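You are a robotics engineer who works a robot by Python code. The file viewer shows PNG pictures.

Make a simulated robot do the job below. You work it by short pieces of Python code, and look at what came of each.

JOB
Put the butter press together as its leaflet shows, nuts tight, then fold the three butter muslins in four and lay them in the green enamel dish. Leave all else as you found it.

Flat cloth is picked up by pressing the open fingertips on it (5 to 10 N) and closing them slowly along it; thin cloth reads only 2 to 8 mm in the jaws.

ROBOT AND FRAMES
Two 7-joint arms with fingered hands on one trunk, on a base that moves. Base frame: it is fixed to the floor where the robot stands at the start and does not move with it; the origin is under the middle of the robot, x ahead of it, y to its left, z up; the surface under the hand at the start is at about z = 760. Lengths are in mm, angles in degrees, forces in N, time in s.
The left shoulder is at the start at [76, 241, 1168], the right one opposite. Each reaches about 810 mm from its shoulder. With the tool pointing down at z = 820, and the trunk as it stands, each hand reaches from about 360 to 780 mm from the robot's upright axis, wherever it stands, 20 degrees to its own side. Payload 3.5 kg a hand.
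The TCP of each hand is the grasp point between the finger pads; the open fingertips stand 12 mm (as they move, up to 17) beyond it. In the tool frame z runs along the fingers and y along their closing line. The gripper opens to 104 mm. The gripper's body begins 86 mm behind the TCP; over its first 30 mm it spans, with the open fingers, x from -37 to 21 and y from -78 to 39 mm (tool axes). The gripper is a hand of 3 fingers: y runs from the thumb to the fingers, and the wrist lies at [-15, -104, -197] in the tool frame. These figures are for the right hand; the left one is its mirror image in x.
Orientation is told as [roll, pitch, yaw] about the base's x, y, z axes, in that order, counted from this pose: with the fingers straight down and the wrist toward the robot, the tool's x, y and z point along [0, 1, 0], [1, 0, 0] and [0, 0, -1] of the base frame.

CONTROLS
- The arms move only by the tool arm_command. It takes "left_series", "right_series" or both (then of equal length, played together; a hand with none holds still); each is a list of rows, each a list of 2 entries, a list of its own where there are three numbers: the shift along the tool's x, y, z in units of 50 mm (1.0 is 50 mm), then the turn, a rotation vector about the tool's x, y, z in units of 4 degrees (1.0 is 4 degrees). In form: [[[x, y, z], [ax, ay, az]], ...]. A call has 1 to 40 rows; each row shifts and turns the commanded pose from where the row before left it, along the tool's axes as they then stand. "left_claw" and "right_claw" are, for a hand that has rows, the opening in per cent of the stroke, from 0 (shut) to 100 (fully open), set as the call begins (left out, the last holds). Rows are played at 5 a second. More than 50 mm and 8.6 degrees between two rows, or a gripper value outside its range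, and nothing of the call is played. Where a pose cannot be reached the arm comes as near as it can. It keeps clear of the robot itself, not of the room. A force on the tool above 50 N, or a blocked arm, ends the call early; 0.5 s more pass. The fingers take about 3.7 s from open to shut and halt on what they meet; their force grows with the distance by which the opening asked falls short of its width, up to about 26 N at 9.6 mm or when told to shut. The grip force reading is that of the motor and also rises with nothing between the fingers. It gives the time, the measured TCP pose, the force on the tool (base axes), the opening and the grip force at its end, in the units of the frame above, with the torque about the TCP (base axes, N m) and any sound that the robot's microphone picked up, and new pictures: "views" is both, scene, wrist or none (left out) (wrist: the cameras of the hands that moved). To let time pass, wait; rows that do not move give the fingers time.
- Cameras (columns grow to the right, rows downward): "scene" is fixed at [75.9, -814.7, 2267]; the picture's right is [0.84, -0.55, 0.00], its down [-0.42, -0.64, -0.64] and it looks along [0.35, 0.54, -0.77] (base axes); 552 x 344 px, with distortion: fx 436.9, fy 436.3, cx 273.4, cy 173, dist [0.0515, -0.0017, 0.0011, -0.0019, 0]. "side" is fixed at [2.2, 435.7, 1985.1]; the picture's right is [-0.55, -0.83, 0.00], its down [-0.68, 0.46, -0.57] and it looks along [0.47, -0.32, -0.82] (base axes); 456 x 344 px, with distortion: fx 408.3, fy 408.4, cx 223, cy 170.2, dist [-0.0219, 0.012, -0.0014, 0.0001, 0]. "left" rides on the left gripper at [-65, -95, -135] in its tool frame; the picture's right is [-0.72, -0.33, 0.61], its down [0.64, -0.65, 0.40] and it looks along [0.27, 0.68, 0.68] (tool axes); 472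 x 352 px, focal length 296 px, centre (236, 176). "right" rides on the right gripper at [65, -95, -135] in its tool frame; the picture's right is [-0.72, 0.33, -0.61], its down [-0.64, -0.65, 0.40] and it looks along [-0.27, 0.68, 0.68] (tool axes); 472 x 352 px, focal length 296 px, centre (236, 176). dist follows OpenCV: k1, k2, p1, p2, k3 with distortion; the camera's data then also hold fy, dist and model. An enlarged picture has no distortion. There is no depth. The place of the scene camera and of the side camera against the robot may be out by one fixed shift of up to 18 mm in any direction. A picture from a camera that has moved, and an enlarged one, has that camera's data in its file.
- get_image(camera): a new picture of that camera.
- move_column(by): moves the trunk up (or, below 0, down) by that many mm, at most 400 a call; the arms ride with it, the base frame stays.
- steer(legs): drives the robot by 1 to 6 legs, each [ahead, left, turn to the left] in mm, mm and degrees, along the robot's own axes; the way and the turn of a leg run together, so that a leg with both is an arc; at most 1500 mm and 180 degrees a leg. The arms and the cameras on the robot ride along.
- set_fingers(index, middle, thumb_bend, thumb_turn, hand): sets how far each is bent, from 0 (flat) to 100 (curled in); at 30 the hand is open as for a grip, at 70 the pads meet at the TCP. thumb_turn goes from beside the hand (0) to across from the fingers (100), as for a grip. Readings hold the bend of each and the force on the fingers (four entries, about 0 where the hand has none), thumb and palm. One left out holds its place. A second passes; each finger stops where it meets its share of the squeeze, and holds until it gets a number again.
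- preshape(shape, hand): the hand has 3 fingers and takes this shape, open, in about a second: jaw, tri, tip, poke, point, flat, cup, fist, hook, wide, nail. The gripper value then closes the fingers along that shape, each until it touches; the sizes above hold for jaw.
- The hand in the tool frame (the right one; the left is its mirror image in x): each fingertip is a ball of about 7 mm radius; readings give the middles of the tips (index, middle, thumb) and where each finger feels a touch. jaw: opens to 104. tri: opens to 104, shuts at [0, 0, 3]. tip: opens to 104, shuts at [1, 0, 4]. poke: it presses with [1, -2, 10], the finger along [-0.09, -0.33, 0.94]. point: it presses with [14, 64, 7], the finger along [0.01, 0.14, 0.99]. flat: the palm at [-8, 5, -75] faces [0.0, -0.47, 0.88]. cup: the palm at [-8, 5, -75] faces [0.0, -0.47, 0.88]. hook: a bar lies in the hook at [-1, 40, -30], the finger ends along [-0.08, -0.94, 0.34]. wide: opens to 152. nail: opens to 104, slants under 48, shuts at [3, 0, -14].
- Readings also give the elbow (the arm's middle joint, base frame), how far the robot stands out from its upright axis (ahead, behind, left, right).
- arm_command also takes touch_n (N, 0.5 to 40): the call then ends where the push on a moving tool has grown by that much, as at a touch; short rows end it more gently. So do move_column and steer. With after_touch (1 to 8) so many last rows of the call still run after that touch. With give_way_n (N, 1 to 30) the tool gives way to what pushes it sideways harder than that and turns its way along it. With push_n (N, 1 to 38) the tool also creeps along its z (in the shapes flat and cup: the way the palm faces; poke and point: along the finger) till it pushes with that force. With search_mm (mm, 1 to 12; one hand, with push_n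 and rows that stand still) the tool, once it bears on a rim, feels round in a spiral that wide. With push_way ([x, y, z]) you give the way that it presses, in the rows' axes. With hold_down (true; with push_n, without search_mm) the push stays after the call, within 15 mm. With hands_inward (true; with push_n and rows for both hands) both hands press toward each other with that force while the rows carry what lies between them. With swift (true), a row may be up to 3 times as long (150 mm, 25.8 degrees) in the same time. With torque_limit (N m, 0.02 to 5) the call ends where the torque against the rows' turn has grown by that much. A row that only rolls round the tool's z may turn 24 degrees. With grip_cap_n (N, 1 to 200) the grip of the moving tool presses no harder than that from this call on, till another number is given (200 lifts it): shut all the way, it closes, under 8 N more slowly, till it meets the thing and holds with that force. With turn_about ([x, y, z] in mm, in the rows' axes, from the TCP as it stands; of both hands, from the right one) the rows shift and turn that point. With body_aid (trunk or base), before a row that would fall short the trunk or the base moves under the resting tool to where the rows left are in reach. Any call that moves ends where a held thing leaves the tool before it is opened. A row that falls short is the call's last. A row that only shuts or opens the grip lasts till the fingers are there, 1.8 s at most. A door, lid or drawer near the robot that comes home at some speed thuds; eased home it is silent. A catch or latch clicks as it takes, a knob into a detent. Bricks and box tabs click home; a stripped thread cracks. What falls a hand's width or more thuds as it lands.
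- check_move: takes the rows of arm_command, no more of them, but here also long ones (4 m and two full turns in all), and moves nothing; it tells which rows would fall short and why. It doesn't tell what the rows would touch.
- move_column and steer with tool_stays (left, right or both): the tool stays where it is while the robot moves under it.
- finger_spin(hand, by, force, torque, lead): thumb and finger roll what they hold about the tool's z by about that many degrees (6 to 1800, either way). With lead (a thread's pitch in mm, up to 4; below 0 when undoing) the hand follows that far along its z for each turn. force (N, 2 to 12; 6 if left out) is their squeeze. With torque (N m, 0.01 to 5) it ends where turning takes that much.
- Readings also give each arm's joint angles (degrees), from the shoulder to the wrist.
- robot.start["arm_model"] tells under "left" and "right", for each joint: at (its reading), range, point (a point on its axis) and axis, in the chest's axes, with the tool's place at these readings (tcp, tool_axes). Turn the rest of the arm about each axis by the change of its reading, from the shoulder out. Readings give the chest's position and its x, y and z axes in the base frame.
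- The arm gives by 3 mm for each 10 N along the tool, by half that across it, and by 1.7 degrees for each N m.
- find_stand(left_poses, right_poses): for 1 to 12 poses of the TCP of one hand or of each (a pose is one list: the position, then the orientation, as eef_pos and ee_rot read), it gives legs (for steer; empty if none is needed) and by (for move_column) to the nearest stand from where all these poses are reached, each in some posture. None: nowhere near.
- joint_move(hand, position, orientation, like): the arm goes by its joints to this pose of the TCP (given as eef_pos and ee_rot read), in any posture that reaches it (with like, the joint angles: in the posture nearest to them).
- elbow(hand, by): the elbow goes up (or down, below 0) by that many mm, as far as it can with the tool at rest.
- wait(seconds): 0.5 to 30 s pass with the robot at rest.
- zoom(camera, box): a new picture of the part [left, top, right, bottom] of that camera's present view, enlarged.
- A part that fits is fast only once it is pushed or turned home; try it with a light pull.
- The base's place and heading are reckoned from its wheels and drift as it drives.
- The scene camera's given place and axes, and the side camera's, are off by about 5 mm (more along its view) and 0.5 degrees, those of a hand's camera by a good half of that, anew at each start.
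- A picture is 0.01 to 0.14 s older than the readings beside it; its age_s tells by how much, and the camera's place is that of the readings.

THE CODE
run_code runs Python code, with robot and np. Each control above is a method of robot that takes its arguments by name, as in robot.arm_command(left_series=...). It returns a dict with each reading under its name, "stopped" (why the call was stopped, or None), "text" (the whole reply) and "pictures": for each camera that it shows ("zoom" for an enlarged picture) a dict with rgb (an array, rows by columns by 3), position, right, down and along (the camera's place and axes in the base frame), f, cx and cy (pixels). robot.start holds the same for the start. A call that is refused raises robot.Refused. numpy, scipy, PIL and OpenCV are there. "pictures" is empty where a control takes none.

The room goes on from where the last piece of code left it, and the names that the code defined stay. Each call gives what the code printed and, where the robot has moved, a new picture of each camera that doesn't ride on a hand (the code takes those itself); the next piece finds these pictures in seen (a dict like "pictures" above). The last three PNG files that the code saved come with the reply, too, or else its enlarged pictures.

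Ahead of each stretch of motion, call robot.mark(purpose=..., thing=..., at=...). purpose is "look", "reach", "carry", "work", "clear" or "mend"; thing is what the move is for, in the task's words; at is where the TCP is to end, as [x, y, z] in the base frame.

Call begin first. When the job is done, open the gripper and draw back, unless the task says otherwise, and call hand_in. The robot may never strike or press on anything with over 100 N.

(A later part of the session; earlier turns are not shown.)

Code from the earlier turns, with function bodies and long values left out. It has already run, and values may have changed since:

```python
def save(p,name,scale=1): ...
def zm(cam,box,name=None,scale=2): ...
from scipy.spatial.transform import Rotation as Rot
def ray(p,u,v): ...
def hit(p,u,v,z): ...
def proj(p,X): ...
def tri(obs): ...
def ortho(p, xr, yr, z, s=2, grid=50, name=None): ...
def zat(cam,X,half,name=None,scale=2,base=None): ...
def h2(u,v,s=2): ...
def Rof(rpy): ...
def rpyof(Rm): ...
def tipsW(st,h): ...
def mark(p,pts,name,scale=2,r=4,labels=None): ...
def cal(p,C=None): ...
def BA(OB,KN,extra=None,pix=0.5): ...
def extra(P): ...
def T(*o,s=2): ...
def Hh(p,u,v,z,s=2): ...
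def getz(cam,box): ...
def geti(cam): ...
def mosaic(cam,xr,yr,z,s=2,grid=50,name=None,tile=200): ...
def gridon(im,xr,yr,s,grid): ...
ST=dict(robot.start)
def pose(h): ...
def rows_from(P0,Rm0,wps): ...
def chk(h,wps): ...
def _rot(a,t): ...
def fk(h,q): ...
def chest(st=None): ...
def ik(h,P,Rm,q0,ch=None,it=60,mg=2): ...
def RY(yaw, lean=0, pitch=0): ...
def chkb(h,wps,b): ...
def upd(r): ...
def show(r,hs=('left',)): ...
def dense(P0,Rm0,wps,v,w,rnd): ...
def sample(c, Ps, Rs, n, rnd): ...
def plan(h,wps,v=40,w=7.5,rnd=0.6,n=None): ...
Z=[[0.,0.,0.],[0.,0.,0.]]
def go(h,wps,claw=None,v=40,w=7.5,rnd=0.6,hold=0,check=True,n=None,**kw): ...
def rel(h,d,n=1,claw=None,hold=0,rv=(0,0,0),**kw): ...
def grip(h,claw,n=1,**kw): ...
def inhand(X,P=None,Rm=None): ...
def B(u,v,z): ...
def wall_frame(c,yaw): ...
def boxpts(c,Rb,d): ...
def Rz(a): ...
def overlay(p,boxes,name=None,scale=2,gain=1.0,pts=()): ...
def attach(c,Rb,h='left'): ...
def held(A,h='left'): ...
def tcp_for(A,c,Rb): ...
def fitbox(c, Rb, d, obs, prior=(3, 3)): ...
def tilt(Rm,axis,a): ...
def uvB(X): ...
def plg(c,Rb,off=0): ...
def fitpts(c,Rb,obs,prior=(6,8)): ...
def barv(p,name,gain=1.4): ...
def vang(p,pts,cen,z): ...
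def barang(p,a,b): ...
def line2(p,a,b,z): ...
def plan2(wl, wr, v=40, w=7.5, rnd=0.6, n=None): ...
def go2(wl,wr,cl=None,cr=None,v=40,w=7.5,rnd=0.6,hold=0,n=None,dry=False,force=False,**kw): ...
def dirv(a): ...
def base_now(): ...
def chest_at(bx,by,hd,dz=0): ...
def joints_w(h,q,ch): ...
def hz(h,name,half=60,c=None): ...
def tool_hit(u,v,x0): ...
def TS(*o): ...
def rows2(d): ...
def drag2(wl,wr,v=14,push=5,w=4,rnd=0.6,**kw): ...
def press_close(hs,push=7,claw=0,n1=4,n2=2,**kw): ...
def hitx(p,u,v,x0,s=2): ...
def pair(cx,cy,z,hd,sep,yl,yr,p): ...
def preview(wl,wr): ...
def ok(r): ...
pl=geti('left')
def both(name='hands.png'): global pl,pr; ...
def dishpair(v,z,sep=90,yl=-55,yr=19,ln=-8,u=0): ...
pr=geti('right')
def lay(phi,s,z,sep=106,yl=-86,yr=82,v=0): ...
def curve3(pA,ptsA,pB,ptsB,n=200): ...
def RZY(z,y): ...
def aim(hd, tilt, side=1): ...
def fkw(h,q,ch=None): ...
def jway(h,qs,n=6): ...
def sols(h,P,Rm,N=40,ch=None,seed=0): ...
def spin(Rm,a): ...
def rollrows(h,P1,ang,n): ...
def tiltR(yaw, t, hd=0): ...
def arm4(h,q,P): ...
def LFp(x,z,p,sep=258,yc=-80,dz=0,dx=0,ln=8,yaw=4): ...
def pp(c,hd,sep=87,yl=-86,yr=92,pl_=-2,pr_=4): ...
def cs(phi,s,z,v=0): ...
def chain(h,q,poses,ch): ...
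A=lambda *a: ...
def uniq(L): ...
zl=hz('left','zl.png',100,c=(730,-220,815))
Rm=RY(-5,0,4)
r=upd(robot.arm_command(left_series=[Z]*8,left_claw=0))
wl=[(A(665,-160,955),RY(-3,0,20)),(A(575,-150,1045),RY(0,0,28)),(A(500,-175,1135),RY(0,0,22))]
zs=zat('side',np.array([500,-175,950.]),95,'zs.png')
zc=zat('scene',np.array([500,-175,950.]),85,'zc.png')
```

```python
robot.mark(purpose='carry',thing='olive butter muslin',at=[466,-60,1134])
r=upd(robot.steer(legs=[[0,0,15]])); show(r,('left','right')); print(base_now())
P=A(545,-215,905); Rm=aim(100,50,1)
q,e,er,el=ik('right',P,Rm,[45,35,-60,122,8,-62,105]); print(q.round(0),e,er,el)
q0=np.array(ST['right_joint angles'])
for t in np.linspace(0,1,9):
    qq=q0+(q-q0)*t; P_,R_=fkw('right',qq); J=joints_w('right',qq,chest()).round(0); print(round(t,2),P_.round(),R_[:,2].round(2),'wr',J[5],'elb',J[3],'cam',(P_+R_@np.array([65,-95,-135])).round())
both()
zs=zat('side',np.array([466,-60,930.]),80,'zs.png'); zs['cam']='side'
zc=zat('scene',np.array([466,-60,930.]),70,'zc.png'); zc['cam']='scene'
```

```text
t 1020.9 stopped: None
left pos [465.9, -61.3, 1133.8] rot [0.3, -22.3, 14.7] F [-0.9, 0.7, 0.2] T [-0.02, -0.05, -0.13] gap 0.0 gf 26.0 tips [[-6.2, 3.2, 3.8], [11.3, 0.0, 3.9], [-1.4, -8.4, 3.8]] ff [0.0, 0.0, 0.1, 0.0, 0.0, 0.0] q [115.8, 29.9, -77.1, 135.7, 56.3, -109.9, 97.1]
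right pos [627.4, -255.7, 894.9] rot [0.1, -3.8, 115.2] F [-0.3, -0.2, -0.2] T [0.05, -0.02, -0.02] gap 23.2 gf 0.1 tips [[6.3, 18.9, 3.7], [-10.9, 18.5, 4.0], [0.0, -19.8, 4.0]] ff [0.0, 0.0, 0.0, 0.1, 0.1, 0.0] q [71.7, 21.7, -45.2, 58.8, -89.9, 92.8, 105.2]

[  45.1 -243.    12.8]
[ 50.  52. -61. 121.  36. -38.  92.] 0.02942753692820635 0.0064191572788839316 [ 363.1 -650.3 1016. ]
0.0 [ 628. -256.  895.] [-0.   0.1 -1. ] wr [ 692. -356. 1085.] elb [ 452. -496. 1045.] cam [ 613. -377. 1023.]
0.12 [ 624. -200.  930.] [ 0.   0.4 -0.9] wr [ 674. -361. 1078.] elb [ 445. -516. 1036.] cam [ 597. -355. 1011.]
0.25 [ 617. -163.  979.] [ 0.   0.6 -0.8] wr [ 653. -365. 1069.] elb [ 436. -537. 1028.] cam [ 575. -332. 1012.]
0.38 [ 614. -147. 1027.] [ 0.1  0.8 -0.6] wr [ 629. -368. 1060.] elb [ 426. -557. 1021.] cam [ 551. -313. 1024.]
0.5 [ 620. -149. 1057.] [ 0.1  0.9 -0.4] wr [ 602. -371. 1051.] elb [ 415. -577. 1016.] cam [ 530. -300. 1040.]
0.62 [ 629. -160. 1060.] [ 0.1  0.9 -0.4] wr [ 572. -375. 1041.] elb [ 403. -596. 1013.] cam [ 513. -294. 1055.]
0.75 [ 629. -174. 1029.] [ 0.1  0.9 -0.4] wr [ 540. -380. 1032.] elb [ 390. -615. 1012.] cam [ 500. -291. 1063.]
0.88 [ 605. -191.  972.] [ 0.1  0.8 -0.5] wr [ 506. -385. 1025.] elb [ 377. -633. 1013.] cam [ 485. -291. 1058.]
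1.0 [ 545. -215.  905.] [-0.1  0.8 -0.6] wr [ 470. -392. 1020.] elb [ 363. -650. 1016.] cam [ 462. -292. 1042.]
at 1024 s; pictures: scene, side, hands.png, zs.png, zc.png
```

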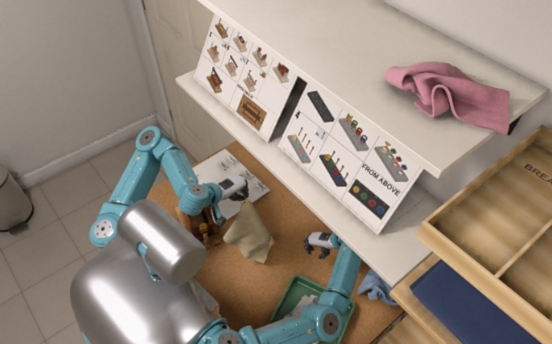

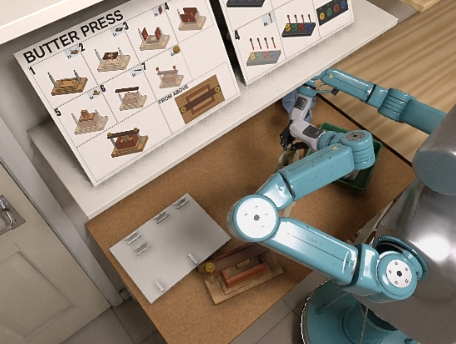

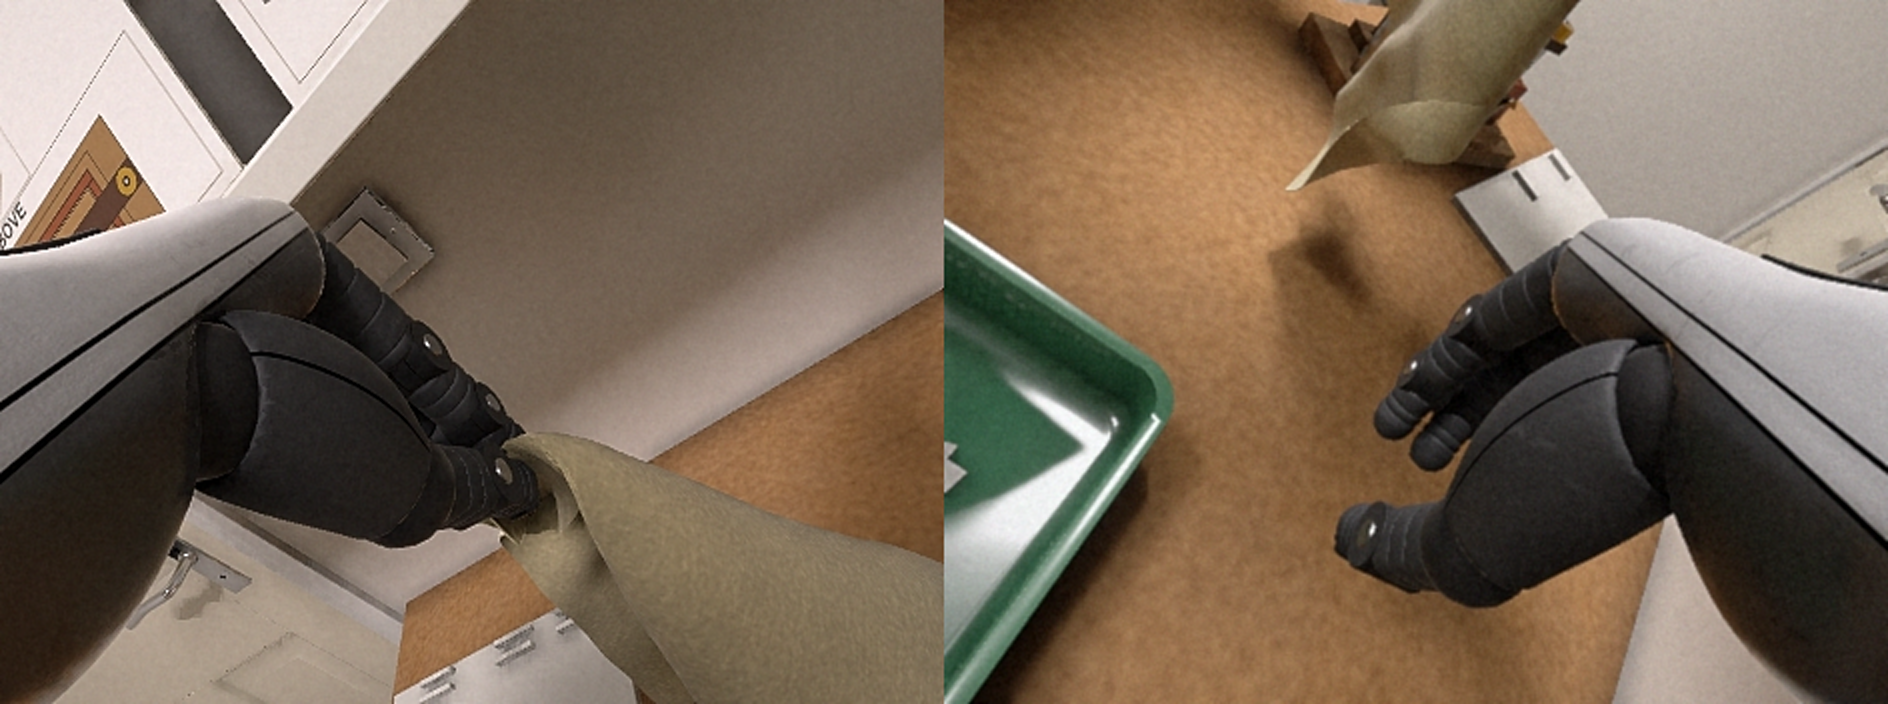

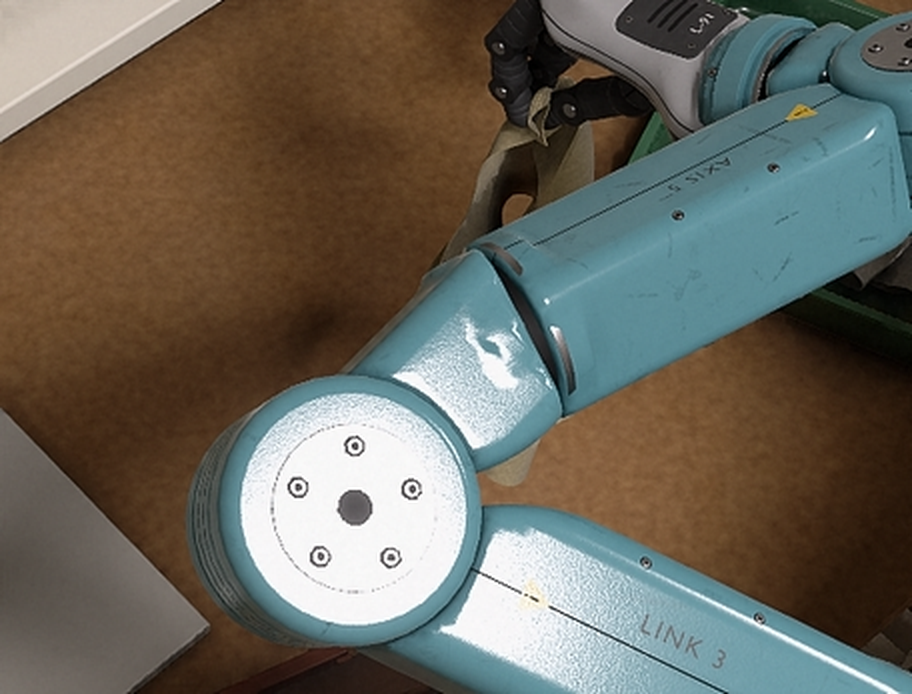

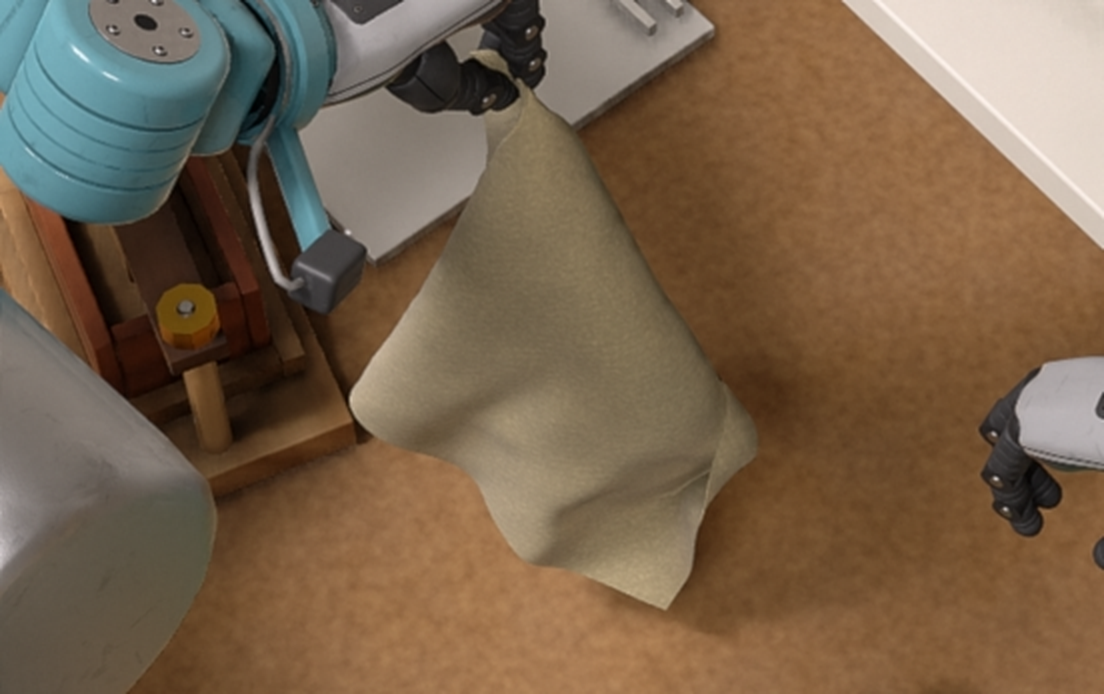

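```python
def ori(Rm):
    return Rot.from_matrix(Rm@Rof([0,0,0]).T).as_euler('xyz',degrees=True).round(2).tolist()
print(ori(pose('right')[1]),ST['right_ee_rot'])
P=A(545,-205,905); Rm=aim(100,50,1)
q,e,er,el=ik('right',P,Rm,[45,35,-60,122,8,-62,105])
robot.mark(purpose='reach',thing='olive butter muslin',at=P.tolist())
r=upd(robot.joint_move(hand='right',position=P.tolist(),orientation=ori(Rm),like=q.round(1).tolist())); show(r,('right',)); print(r['right_elbow'])
both()
zr=hz('right','zr.png',150,c=(480,-60,880))
```

```text
[0.1, -3.8, 115.2] [0.1, -3.8, 115.2]
t 1028.0 stopped: None
right pos [544.9, -204.6, 904.3] rot [50.2, 0.0, 10.0] F [1.0, -0.8, 0.1] T [0.03, 0.06, 0.18] gap 23.2 gf 0.1 tips [[6.3, 18.9, 3.7], [-10.9, 18.5, 4.0], [0.0, -19.8, 4.0]] ff [0.0, 0.0, 0.0, 0.1, 0.1, 0.0] q [48.0, 49.7, -58.0, 120.6, 35.3, -40.3, 90.0]

[363.0, -640.0, 1004.0]
at 1028 s; pictures: scene, side, hands.png, zr.png
```

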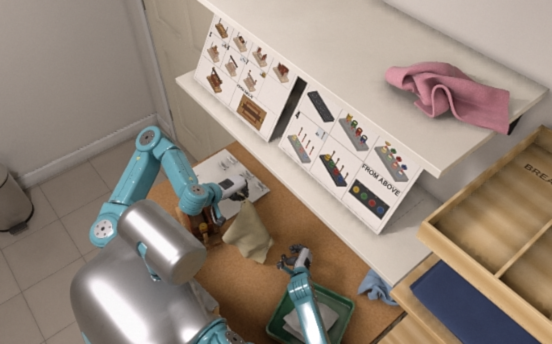

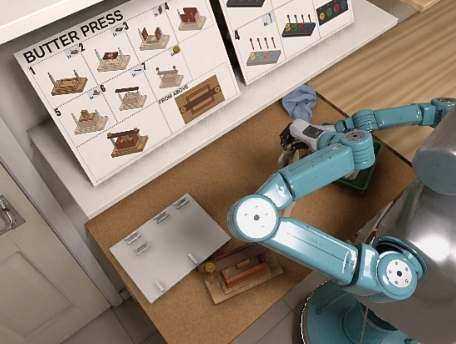

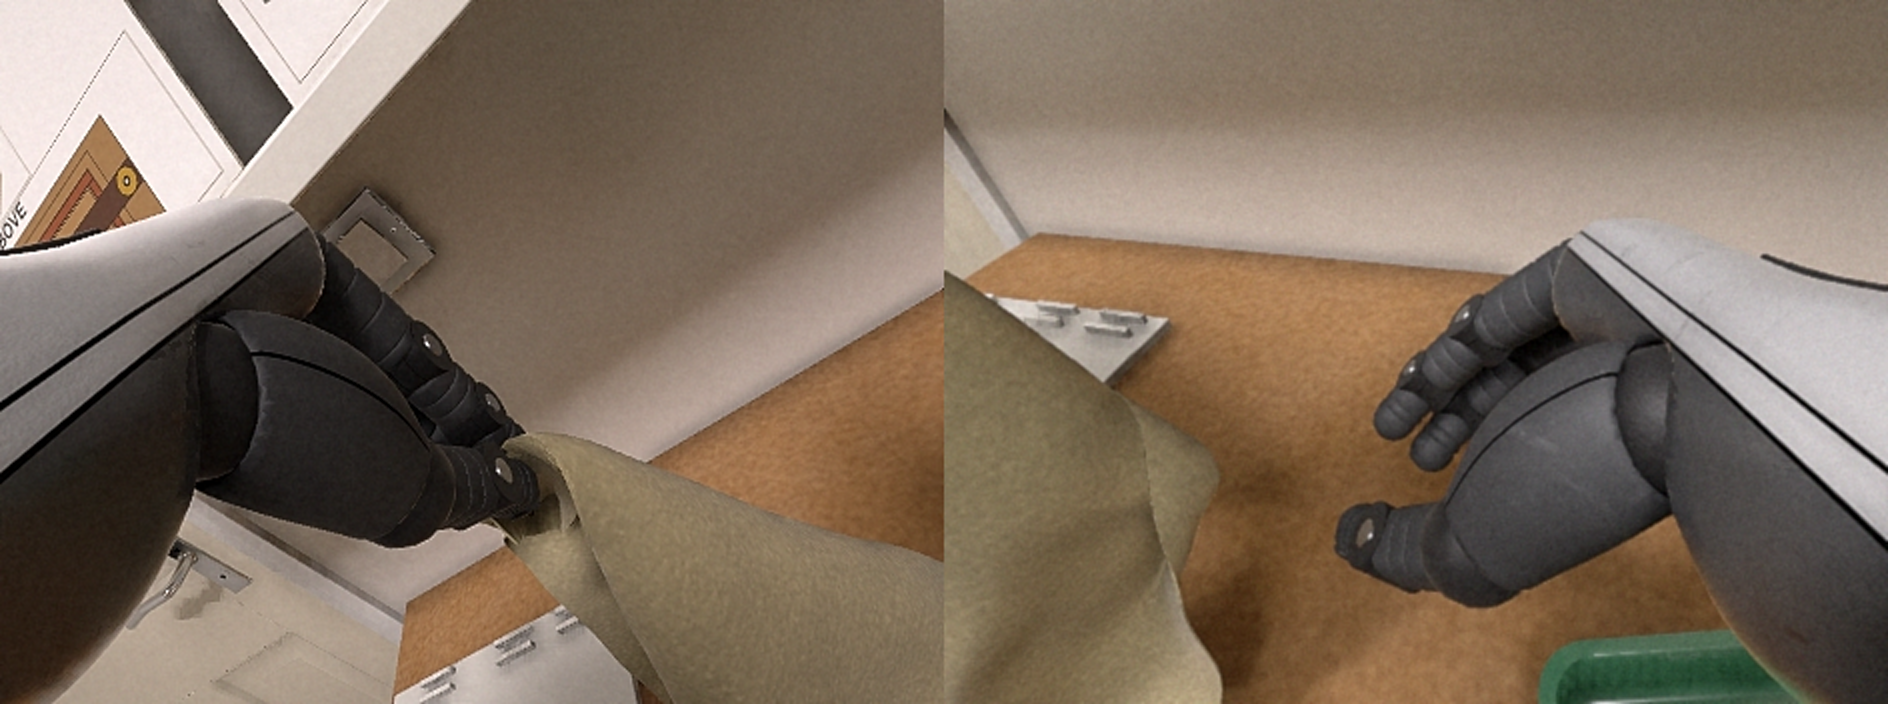

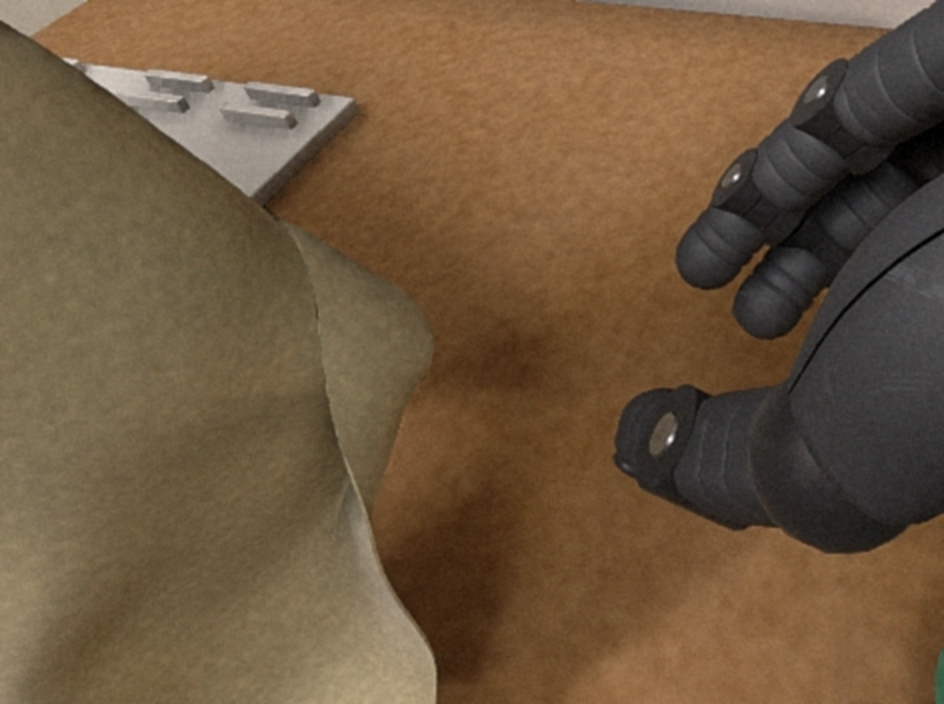

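```python
wl=[(A(468,-58,1134),RY(-20,0,8)),(A(470,-55,1134),RY(-60,0,-6)),(A(472,-52,1134),RY(-100,0,-14))]
q=ST['left_joint angles']
for P_,R_ in wl+[(A(472,-52,1134),RY(-140,0,-20))]:
    q,e,er,el=ik('left',P_,R_,q); J=joints_w('left',q,chest()).round(0)
    print(q.round(0),round(e),'elb',J[3],'wr',J[5],'cam',(P_+R_@A(-65,-95,-135)).round(),'knuckle',(P_+R_@A(0,55,-60)).round())
print(robot.check_move(left_series=plan('left',wl,30,8,0.6,None))['text'][:200])
```

```text
[111.  44. -69. 125.  79. -80.  51.] 0 elb [ 251.  244. 1217.] wr [ 350.    1. 1315.] cam [ 340.  -80. 1254.] knuckle [ 511.  -74. 1201.]
[109.  37. -68. 101. 106. -84.  -3.] 0 elb [ 282.  217. 1215.] wr [ 441.   25. 1341.] cam [ 374.  -18. 1278.] knuckle [ 500. -108. 1188.]
[ 109.   25.  -67.   85.  115. -101.  -44.] 0 elb [ 318.  170. 1220.] wr [ 496.   -2. 1351.] cam [ 418.   18. 1288.] knuckle [ 460. -119. 1179.]
[ 112.   19.  -70.   81.  117. -113.  -79.] 0 elb [ 333.  140. 1233.] wr [ 505.  -44. 1355.] cam [ 463.   25. 1293.] knuckle [ 417.  -98. 1172.]
every row is in reach
left fingertips at the last pose, as now bent (base frame): [[466.0, -53.0, 1130.0], [483.0, -53.0, 1130.0], [473.0, -43.0, 1132.0]]
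at 1028 s; pictures: scene, side
```

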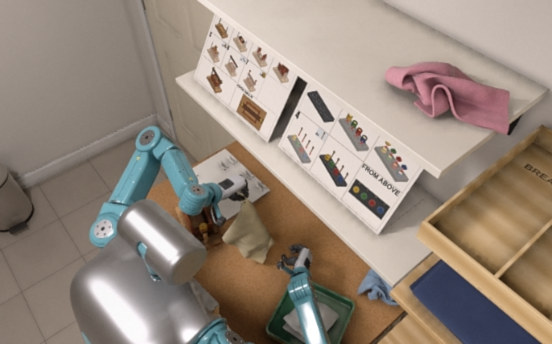

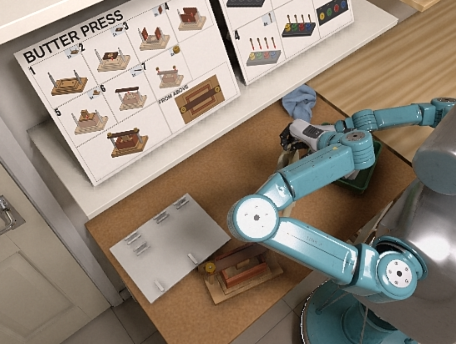

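```python
wl=[(A(468,-58,1134),RY(-20,-2,8)),(A(470,-55,1134),RY(-60,-5,-4)),(A(472,-52,1134),RY(-100,-8,-10))]
robot.mark(purpose='carry',thing='olive butter muslin',at=[472,-52,1134])
ok(go('left',wl,v=30,w=8,hold=5))
both()
zs=zat('side',np.array([472,-52,930.]),70,'zs.png'); zs['cam']='side'
zc=zat('scene',np.array([472,-52,930.]),70,'zc.png'); zc['cam']='scene'
```

```text
t 1032.7 stopped: None
left pos [471.6, -51.9, 1134.3] rot [8.0, 10.0, -98.4] F [0.0, 0.3, 0.7] T [0.05, 0.0, 0.04] gap 0.0 gf 26.0 tips [[-6.2, 3.2, 3.8], [11.1, 0.9, 5.2], [0.2, -8.2, 4.1]] ff [0.0, 0.0, 0.0, 0.0, 0.1, 0.0] q [107.1, 31.2, -65.4, 93.3, 113.5, -93.5, -44.5]
left_mean force: [-0.23, 0.34, 0.7] | right_mean force: [-0.09, -0.91, -0.5] | left joints allow a turn about the tool's z of: [120.0, -240.0]
at 1035 s; pictures: scene, side, hands.png, zs.png, zc.png
```

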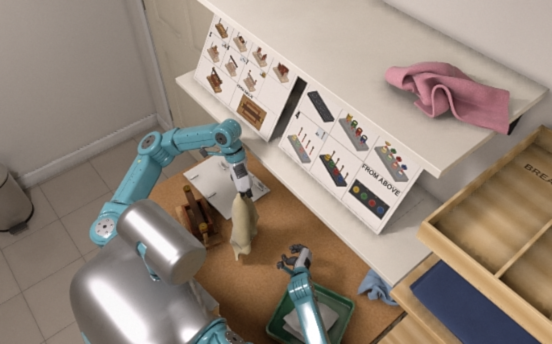

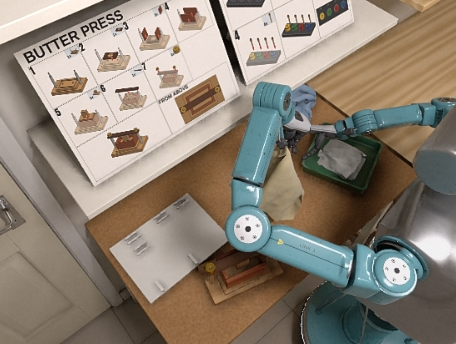

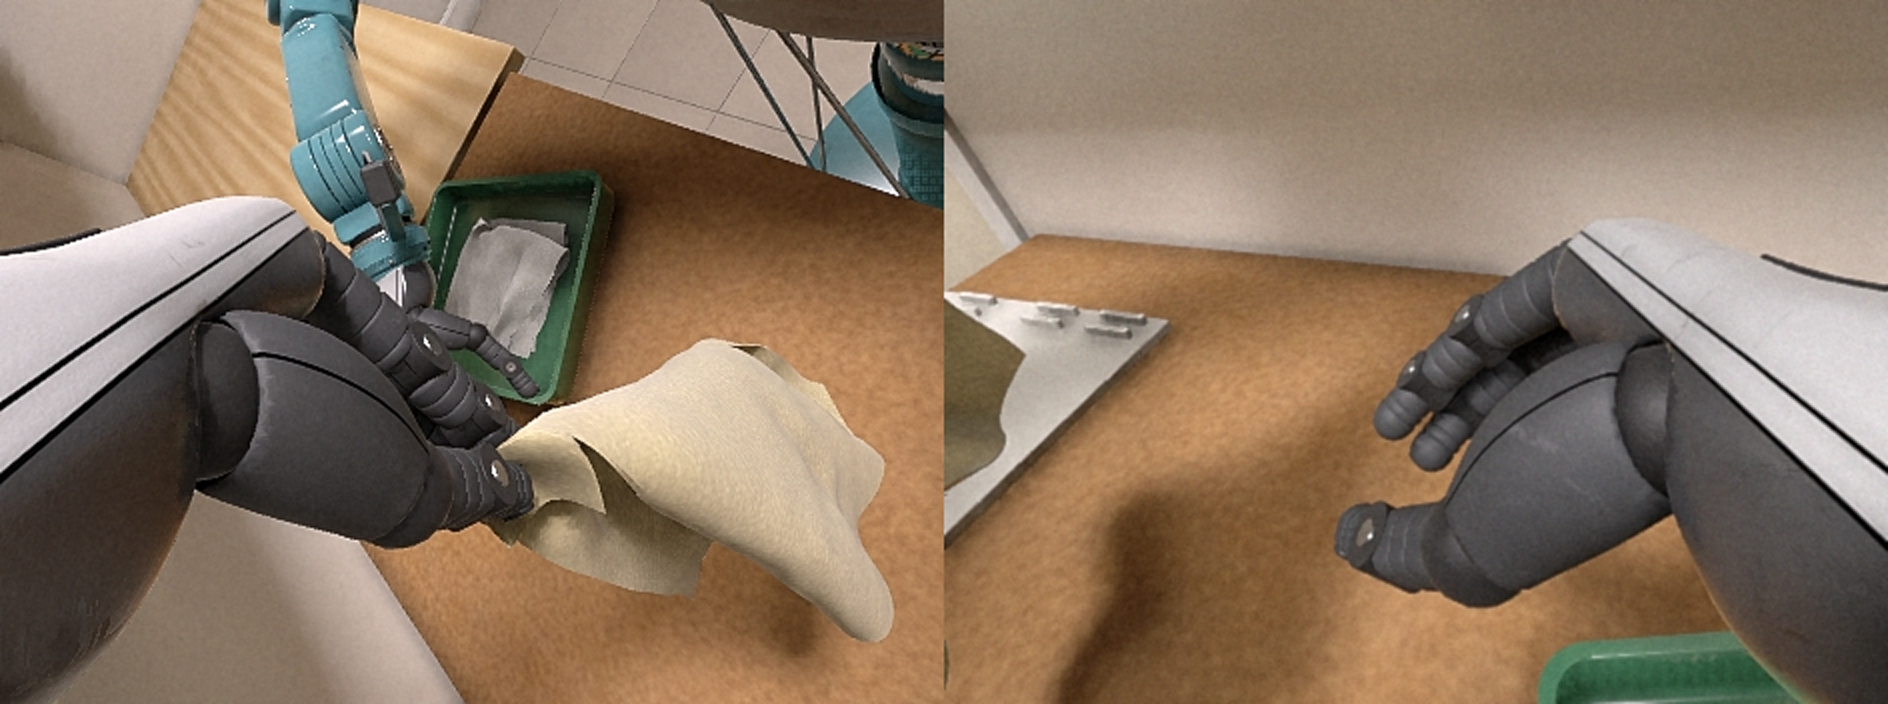

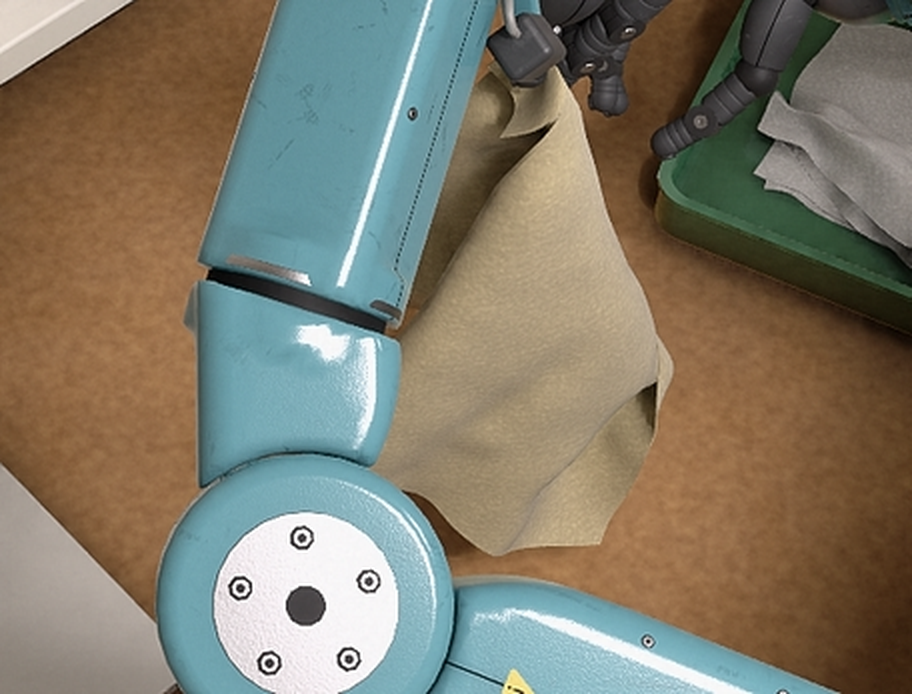

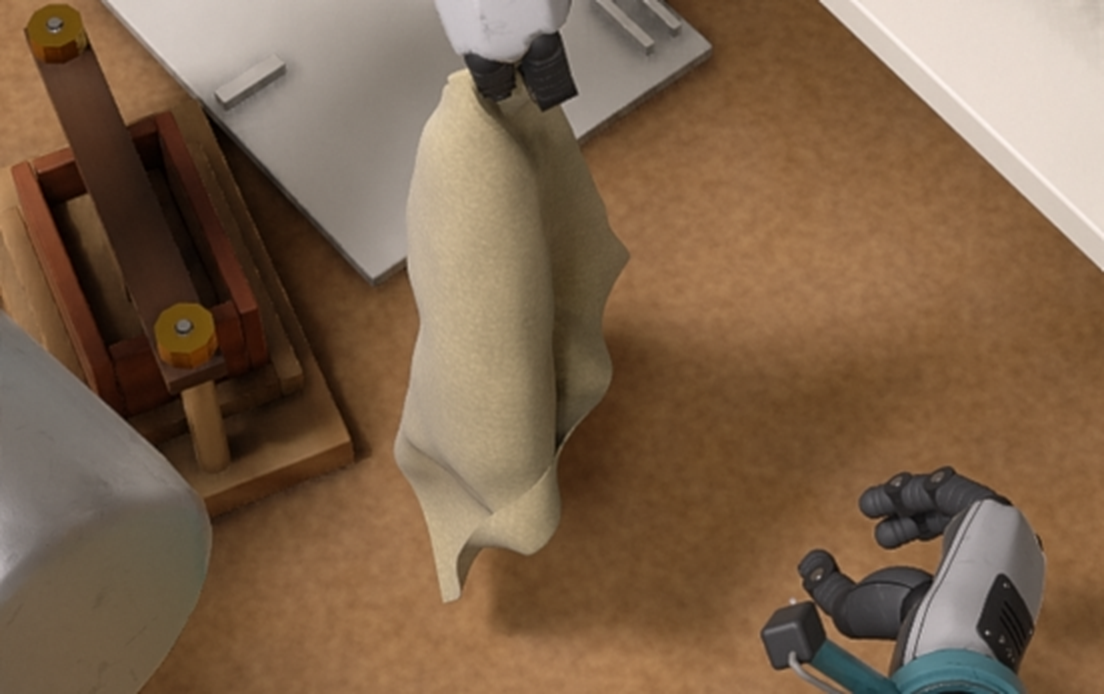

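```python
print('K1',TS((zc,630,257),(pr,81,357)),TS((zc,630,257),(pl,697,595)),TS((pr,81,357),(pl,697,595)))
print('K1 side',TS((zc,630,257),(zs,183,322)))
print('bottom',TS((zc,450,602),(zs,601,545)))
print('lobe',TS((zc,550,540),(zs,674,370)),'lobe2',TS((zc,611,375),(pr,60,440)))
zr=hz('right','zr.png',70,c=(540,0,900))
zl=hz('left','zl.png',90,c=(520,-10,930))
z3=zat('scene',np.array([520,-30,900.]),30,'z3.png'); z3['cam']='scene'
```

```text
K1 (array([538.4, -28.2, 909. ]), array([2.6, 2.6])) (array([537.9, -27.4, 905.9]), array([4., 4.])) (array([534.6, -27.2, 907.6]), array([1.4, 1.4]))
K1 side (array([588.8,  25.8, 829.3]), array([20.2, 20.2]))
bottom (array([402.8, -83.2, 801.2]), array([1.3, 1.3]))
lobe (array([ 429.8, -129.4,  896.1]), array([5.9, 5.9])) lobe2 (array([498.8, -81.3, 916.4]), array([1.3, 1.3]))
at 1035 s; pictures: zr.png, zl.png, z3.png
```

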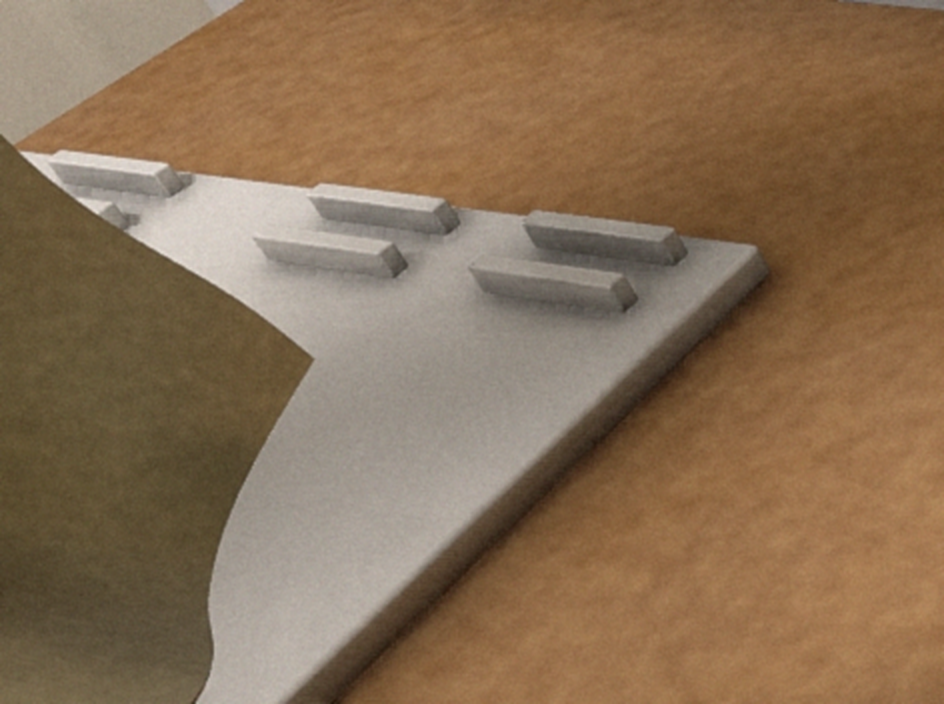

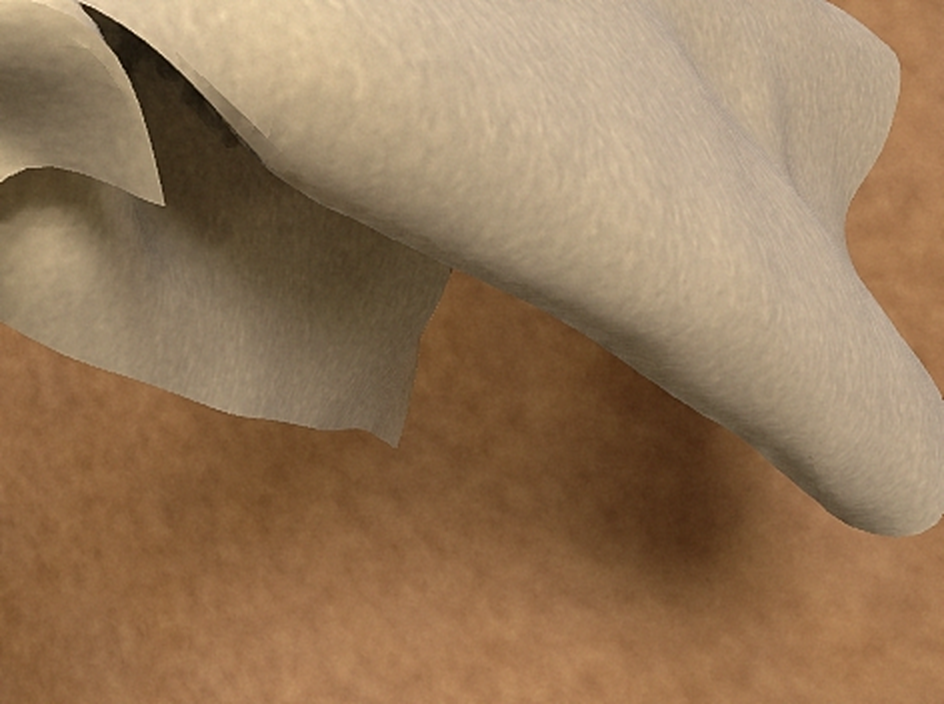

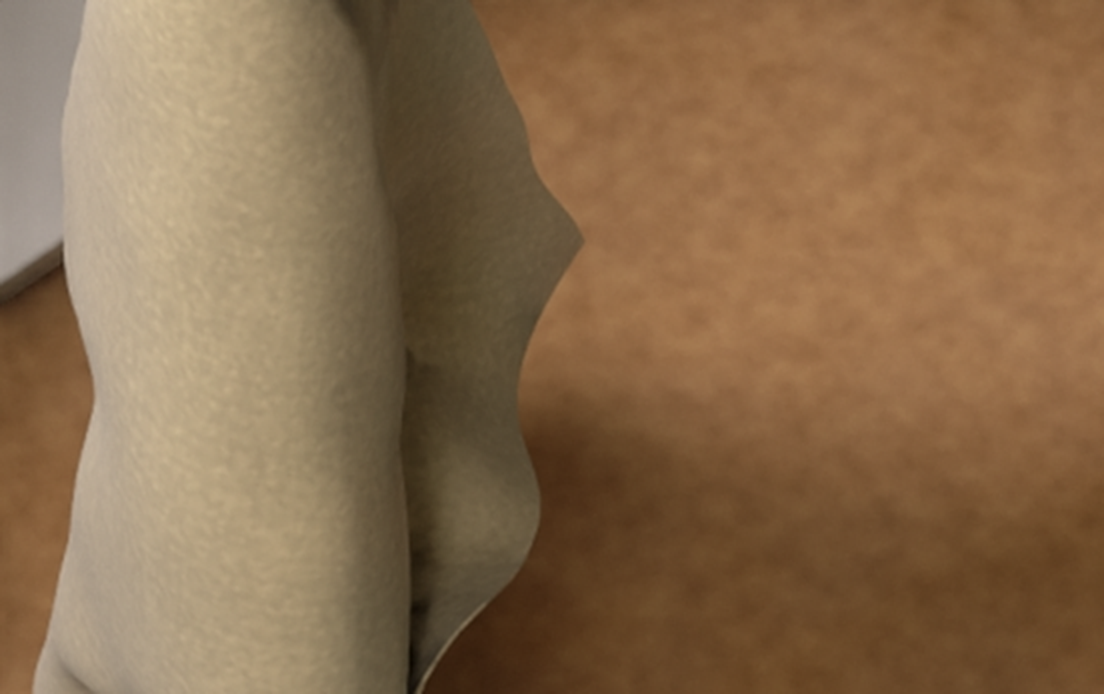

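```python
print(TS((zr,313,358),(zl,397,447)),TS((zr,313,358),(z3,584,240)))
print('lower'); curve3(zl,[(405,410),(415,365),(423,330),(452,270)],zr,[(313,358),(270,425),(240,490),(215,560),(208,610),(213,660),(195,704)])
print('upper'); curve3(zr,[(280,330),(240,303),(120,228),(0,135)],z3,[(584,240),(545,190),(530,150),(520,110),(470,0)])
curve3(zl,[(365,430),(320,429),(230,413),(120,372)],zr,[(313,358),(280,330),(240,303),(120,228),(0,135)])
```

```text
(array([540.9, -24.6, 904.5]), array([0.6, 0.6])) (array([541.9, -26. , 905.6]), array([0.9, 0.9]))
lower
(405, 410) -> [279. 412.] [533.3 -28.6 903.7] 0.0
(415, 365) -> [247. 474.] [524.8 -33.7 902.3] 0.0
(423, 330) -> [226. 528.] [518.4 -37.8 900.5] 0.0
(452, 270) -> [211. 666.] [506.4 -43.8 891. ] 0.0
upper
(280, 330) -> [529. 146.] [549.3   5.6 895. ] 0.0
(240, 303) -> [534. 161.] [544.2  -5.1 906.7] 0.0
(120, 228) -> [545. 190.] [532.8 -27.8 933.3] 0.5
(0, 135) -> [545. 190.] [526.2 -39.3 953.1] 0.5
(365, 430) -> [144. 243.] [533.5 -27.1 930. ] 0.0
(320, 429) -> [  0. 135.] [530.4 -29.3 950.1] 2.3
(230, 413) -> [  0. 135.] [533.3 -40.8 957. ] 8.7
(120, 372) -> [  0. 135.] [534.8 -58.  966.5] 15.4
at 1035 s; pictures: none, as the robot has not moved
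```

```python
def tilted(Rm,hd,t):
    # lean the whole hand so that its body goes toward heading hd by t degrees
    return Rot.from_rotvec(np.radians(t)*dirv(hd+90)).as_matrix()@Rm
PLc,RLc=pose('left'); print(RLc[:,2])
for a in (-50,-70,-90):
  for t in (0,15):
    R_=tilted(RY(-100+a,0,-22),150,t); P_=A(462,-50,1115); q=ST['left_joint angles']
    for f in (0.5,1):
        q,e,er,el=ik('left',P_,tilted(RY(-100+a*f,0,-16-6*f),150,t),q)
    J=joints_w('left',q,chest()).round(0)
    print(a,t,q.round(0),round(e),round(er),'wr',J[5],'cam',(P_+R_@A(-65,-95,-135)).round(),'thumb',(P_+R_@A(0,-78,-110)).round())
for hd in (160,140,120):
    K=A(462,-50,886)+dirv(hd-188)*72
    chain('right',ST['right_joint angles'],[(K-dirv(hd)*40,aim(hd,55,1)),(K+dirv(hd)*12,aim(hd,55,1))],chest())
```

```text
[ 0.2  0.1 -1. ]
-50 0 [ 109.   21.  -70.   88.  115. -113.  -86.] 0 0 wr [ 489.  -52. 1337.] cam [ 462.   25. 1276.] thumb [ 489.  -34. 1246.]
-50 15 [ 106.   29.  -65.  102.  109. -103.  -85.] 0 0 wr [ 439.  -23. 1336.] cam [ 427.   45. 1261.] thumb [ 459.  -17. 1246.]
-70 0 [ 115.   21.  -78.   88.  119. -113. -107.] 0 0 wr [ 487.  -61. 1337.] cam [ 488.   21. 1276.] thumb [ 493.  -45. 1246.]
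-70 15 [ 105.   28.  -64.  103.  109. -108. -103.] 0 0 wr [ 437.  -32. 1336.] cam [ 452.   41. 1267.] thumb [ 463.  -27. 1248.]
-90 0 [ 119.   21.  -84.   89.  121. -113. -128.] 0 0 wr [ 482.  -69. 1337.] cam [ 510.    7. 1276.] thumb [ 493.  -55. 1246.]
-90 15 [ 105.   27.  -63.  104.  107. -113. -121.] 0 0 wr [ 431.  -40. 1336.] cam [ 474.   29. 1274.] thumb [ 462.  -38. 1249.]
r [563. -97. 886.] [ 78.  -1. -68.  19. 127. -81. -33.] err 0 0 elb [445.0, -371.0, 1064.0] wr [687.0, -254.0, 987.0]
r [514. -80. 886.] [ 72.  11. -71.  52. 124. -66. -18.] err 0 0 elb [445.0, -433.0, 1032.0] wr [639.0, -236.0, 987.0]
r [ 541. -129.  886.] [ 67.  30. -72.  78. 119. -44.  -0.] err 0 0 elb [433.0, -537.0, 1025.0] wr [604.0, -319.0, 987.0]
r [501. -96. 886.] [ 68.  29. -78.  86. 113. -36.   9.] err 0 0 elb [435.0, -531.0, 1026.0] wr [564.0, -285.0, 987.0]
r [ 509. -151.  886.] [ 63.  45. -79. 107.  70. -21.  58.] err 0 0 elb [404.0, -609.0, 1031.0] wr [503.0, -351.0, 987.0]
r [ 483. -106.  886.] [ 60.  37. -76. 109.  52. -27.  73.] err 0 0 elb [406.0, -576.0, 1006.0] wr [478.0, -306.0, 987.0]
at 1035 s; pictures: none, as the robot has not moved
```

```python
wl=[(A(467,-51,1128),tilted(RY(-135,0,-18),160,12)),(A(462,-50,1122),tilted(RY(-170,0,-22),150,15))]
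wr=[(A(555,-180,915),aim(120,53,1)),(A(562,-148,918),aim(138,55,1))]
robot.mark(purpose='reach',thing='olive butter muslin',at=[503,-95,893])
ok(go2(wl,wr,cr=28,v=25,w=7,hold=5))
both()
zc=zat('scene',np.array([490,-85,920.]),45,'zc.png'); zc['cam']='scene'
zr=hz('right','zr.png',130,c=(500,-95,900))
```

```text
t 1038.2 stopped: None
left pos [462.4, -50.1, 1122.0] rot [11.8, 33.1, -164.8] F [-1.2, 0.9, -0.4] T [-0.09, -0.19, 0.03] gap 0.0 gf 25.9 tips [[-6.2, 3.2, 3.8], [11.1, 0.9, 5.2], [1.4, -7.2, 3.7]] ff [0.0, 0.1, 0.0, 0.0, 0.1, 0.0] q [113.9, 30.2, -73.2, 101.6, 114.4, -101.9, -105.9]
right pos [561.5, -148.0, 917.6] rot [54.9, 0.2, 48.0] F [0.5, -0.3, -1.3] T [0.17, 0.07, 0.08] gap 28.3 gf 0.1 tips [[6.3, 21.9, 3.5], [-11.1, 20.5, 3.8], [0.2, -21.3, 3.2]] ff [0.1, 0.0, 0.1, 0.1, 0.1, 0.1] q [66.7, 32.4, -64.4, 79.8, 113.6, -49.4, 5.5]
left_mean force: [-1.2, 0.93, 0.0] | right_mean force: [0.52, -0.02, -1.23] | left joints allow a turn about the tool's z of: [90.0, -130.0] | right joints allow a turn about the tool's z of: [120.0, -60.0]
elbows [299.0, 189.0, 1238.0] [432.0, -548.0, 1027.0]
at 1040 s; pictures: scene, side, hands.png, zc.png, zr.png
```

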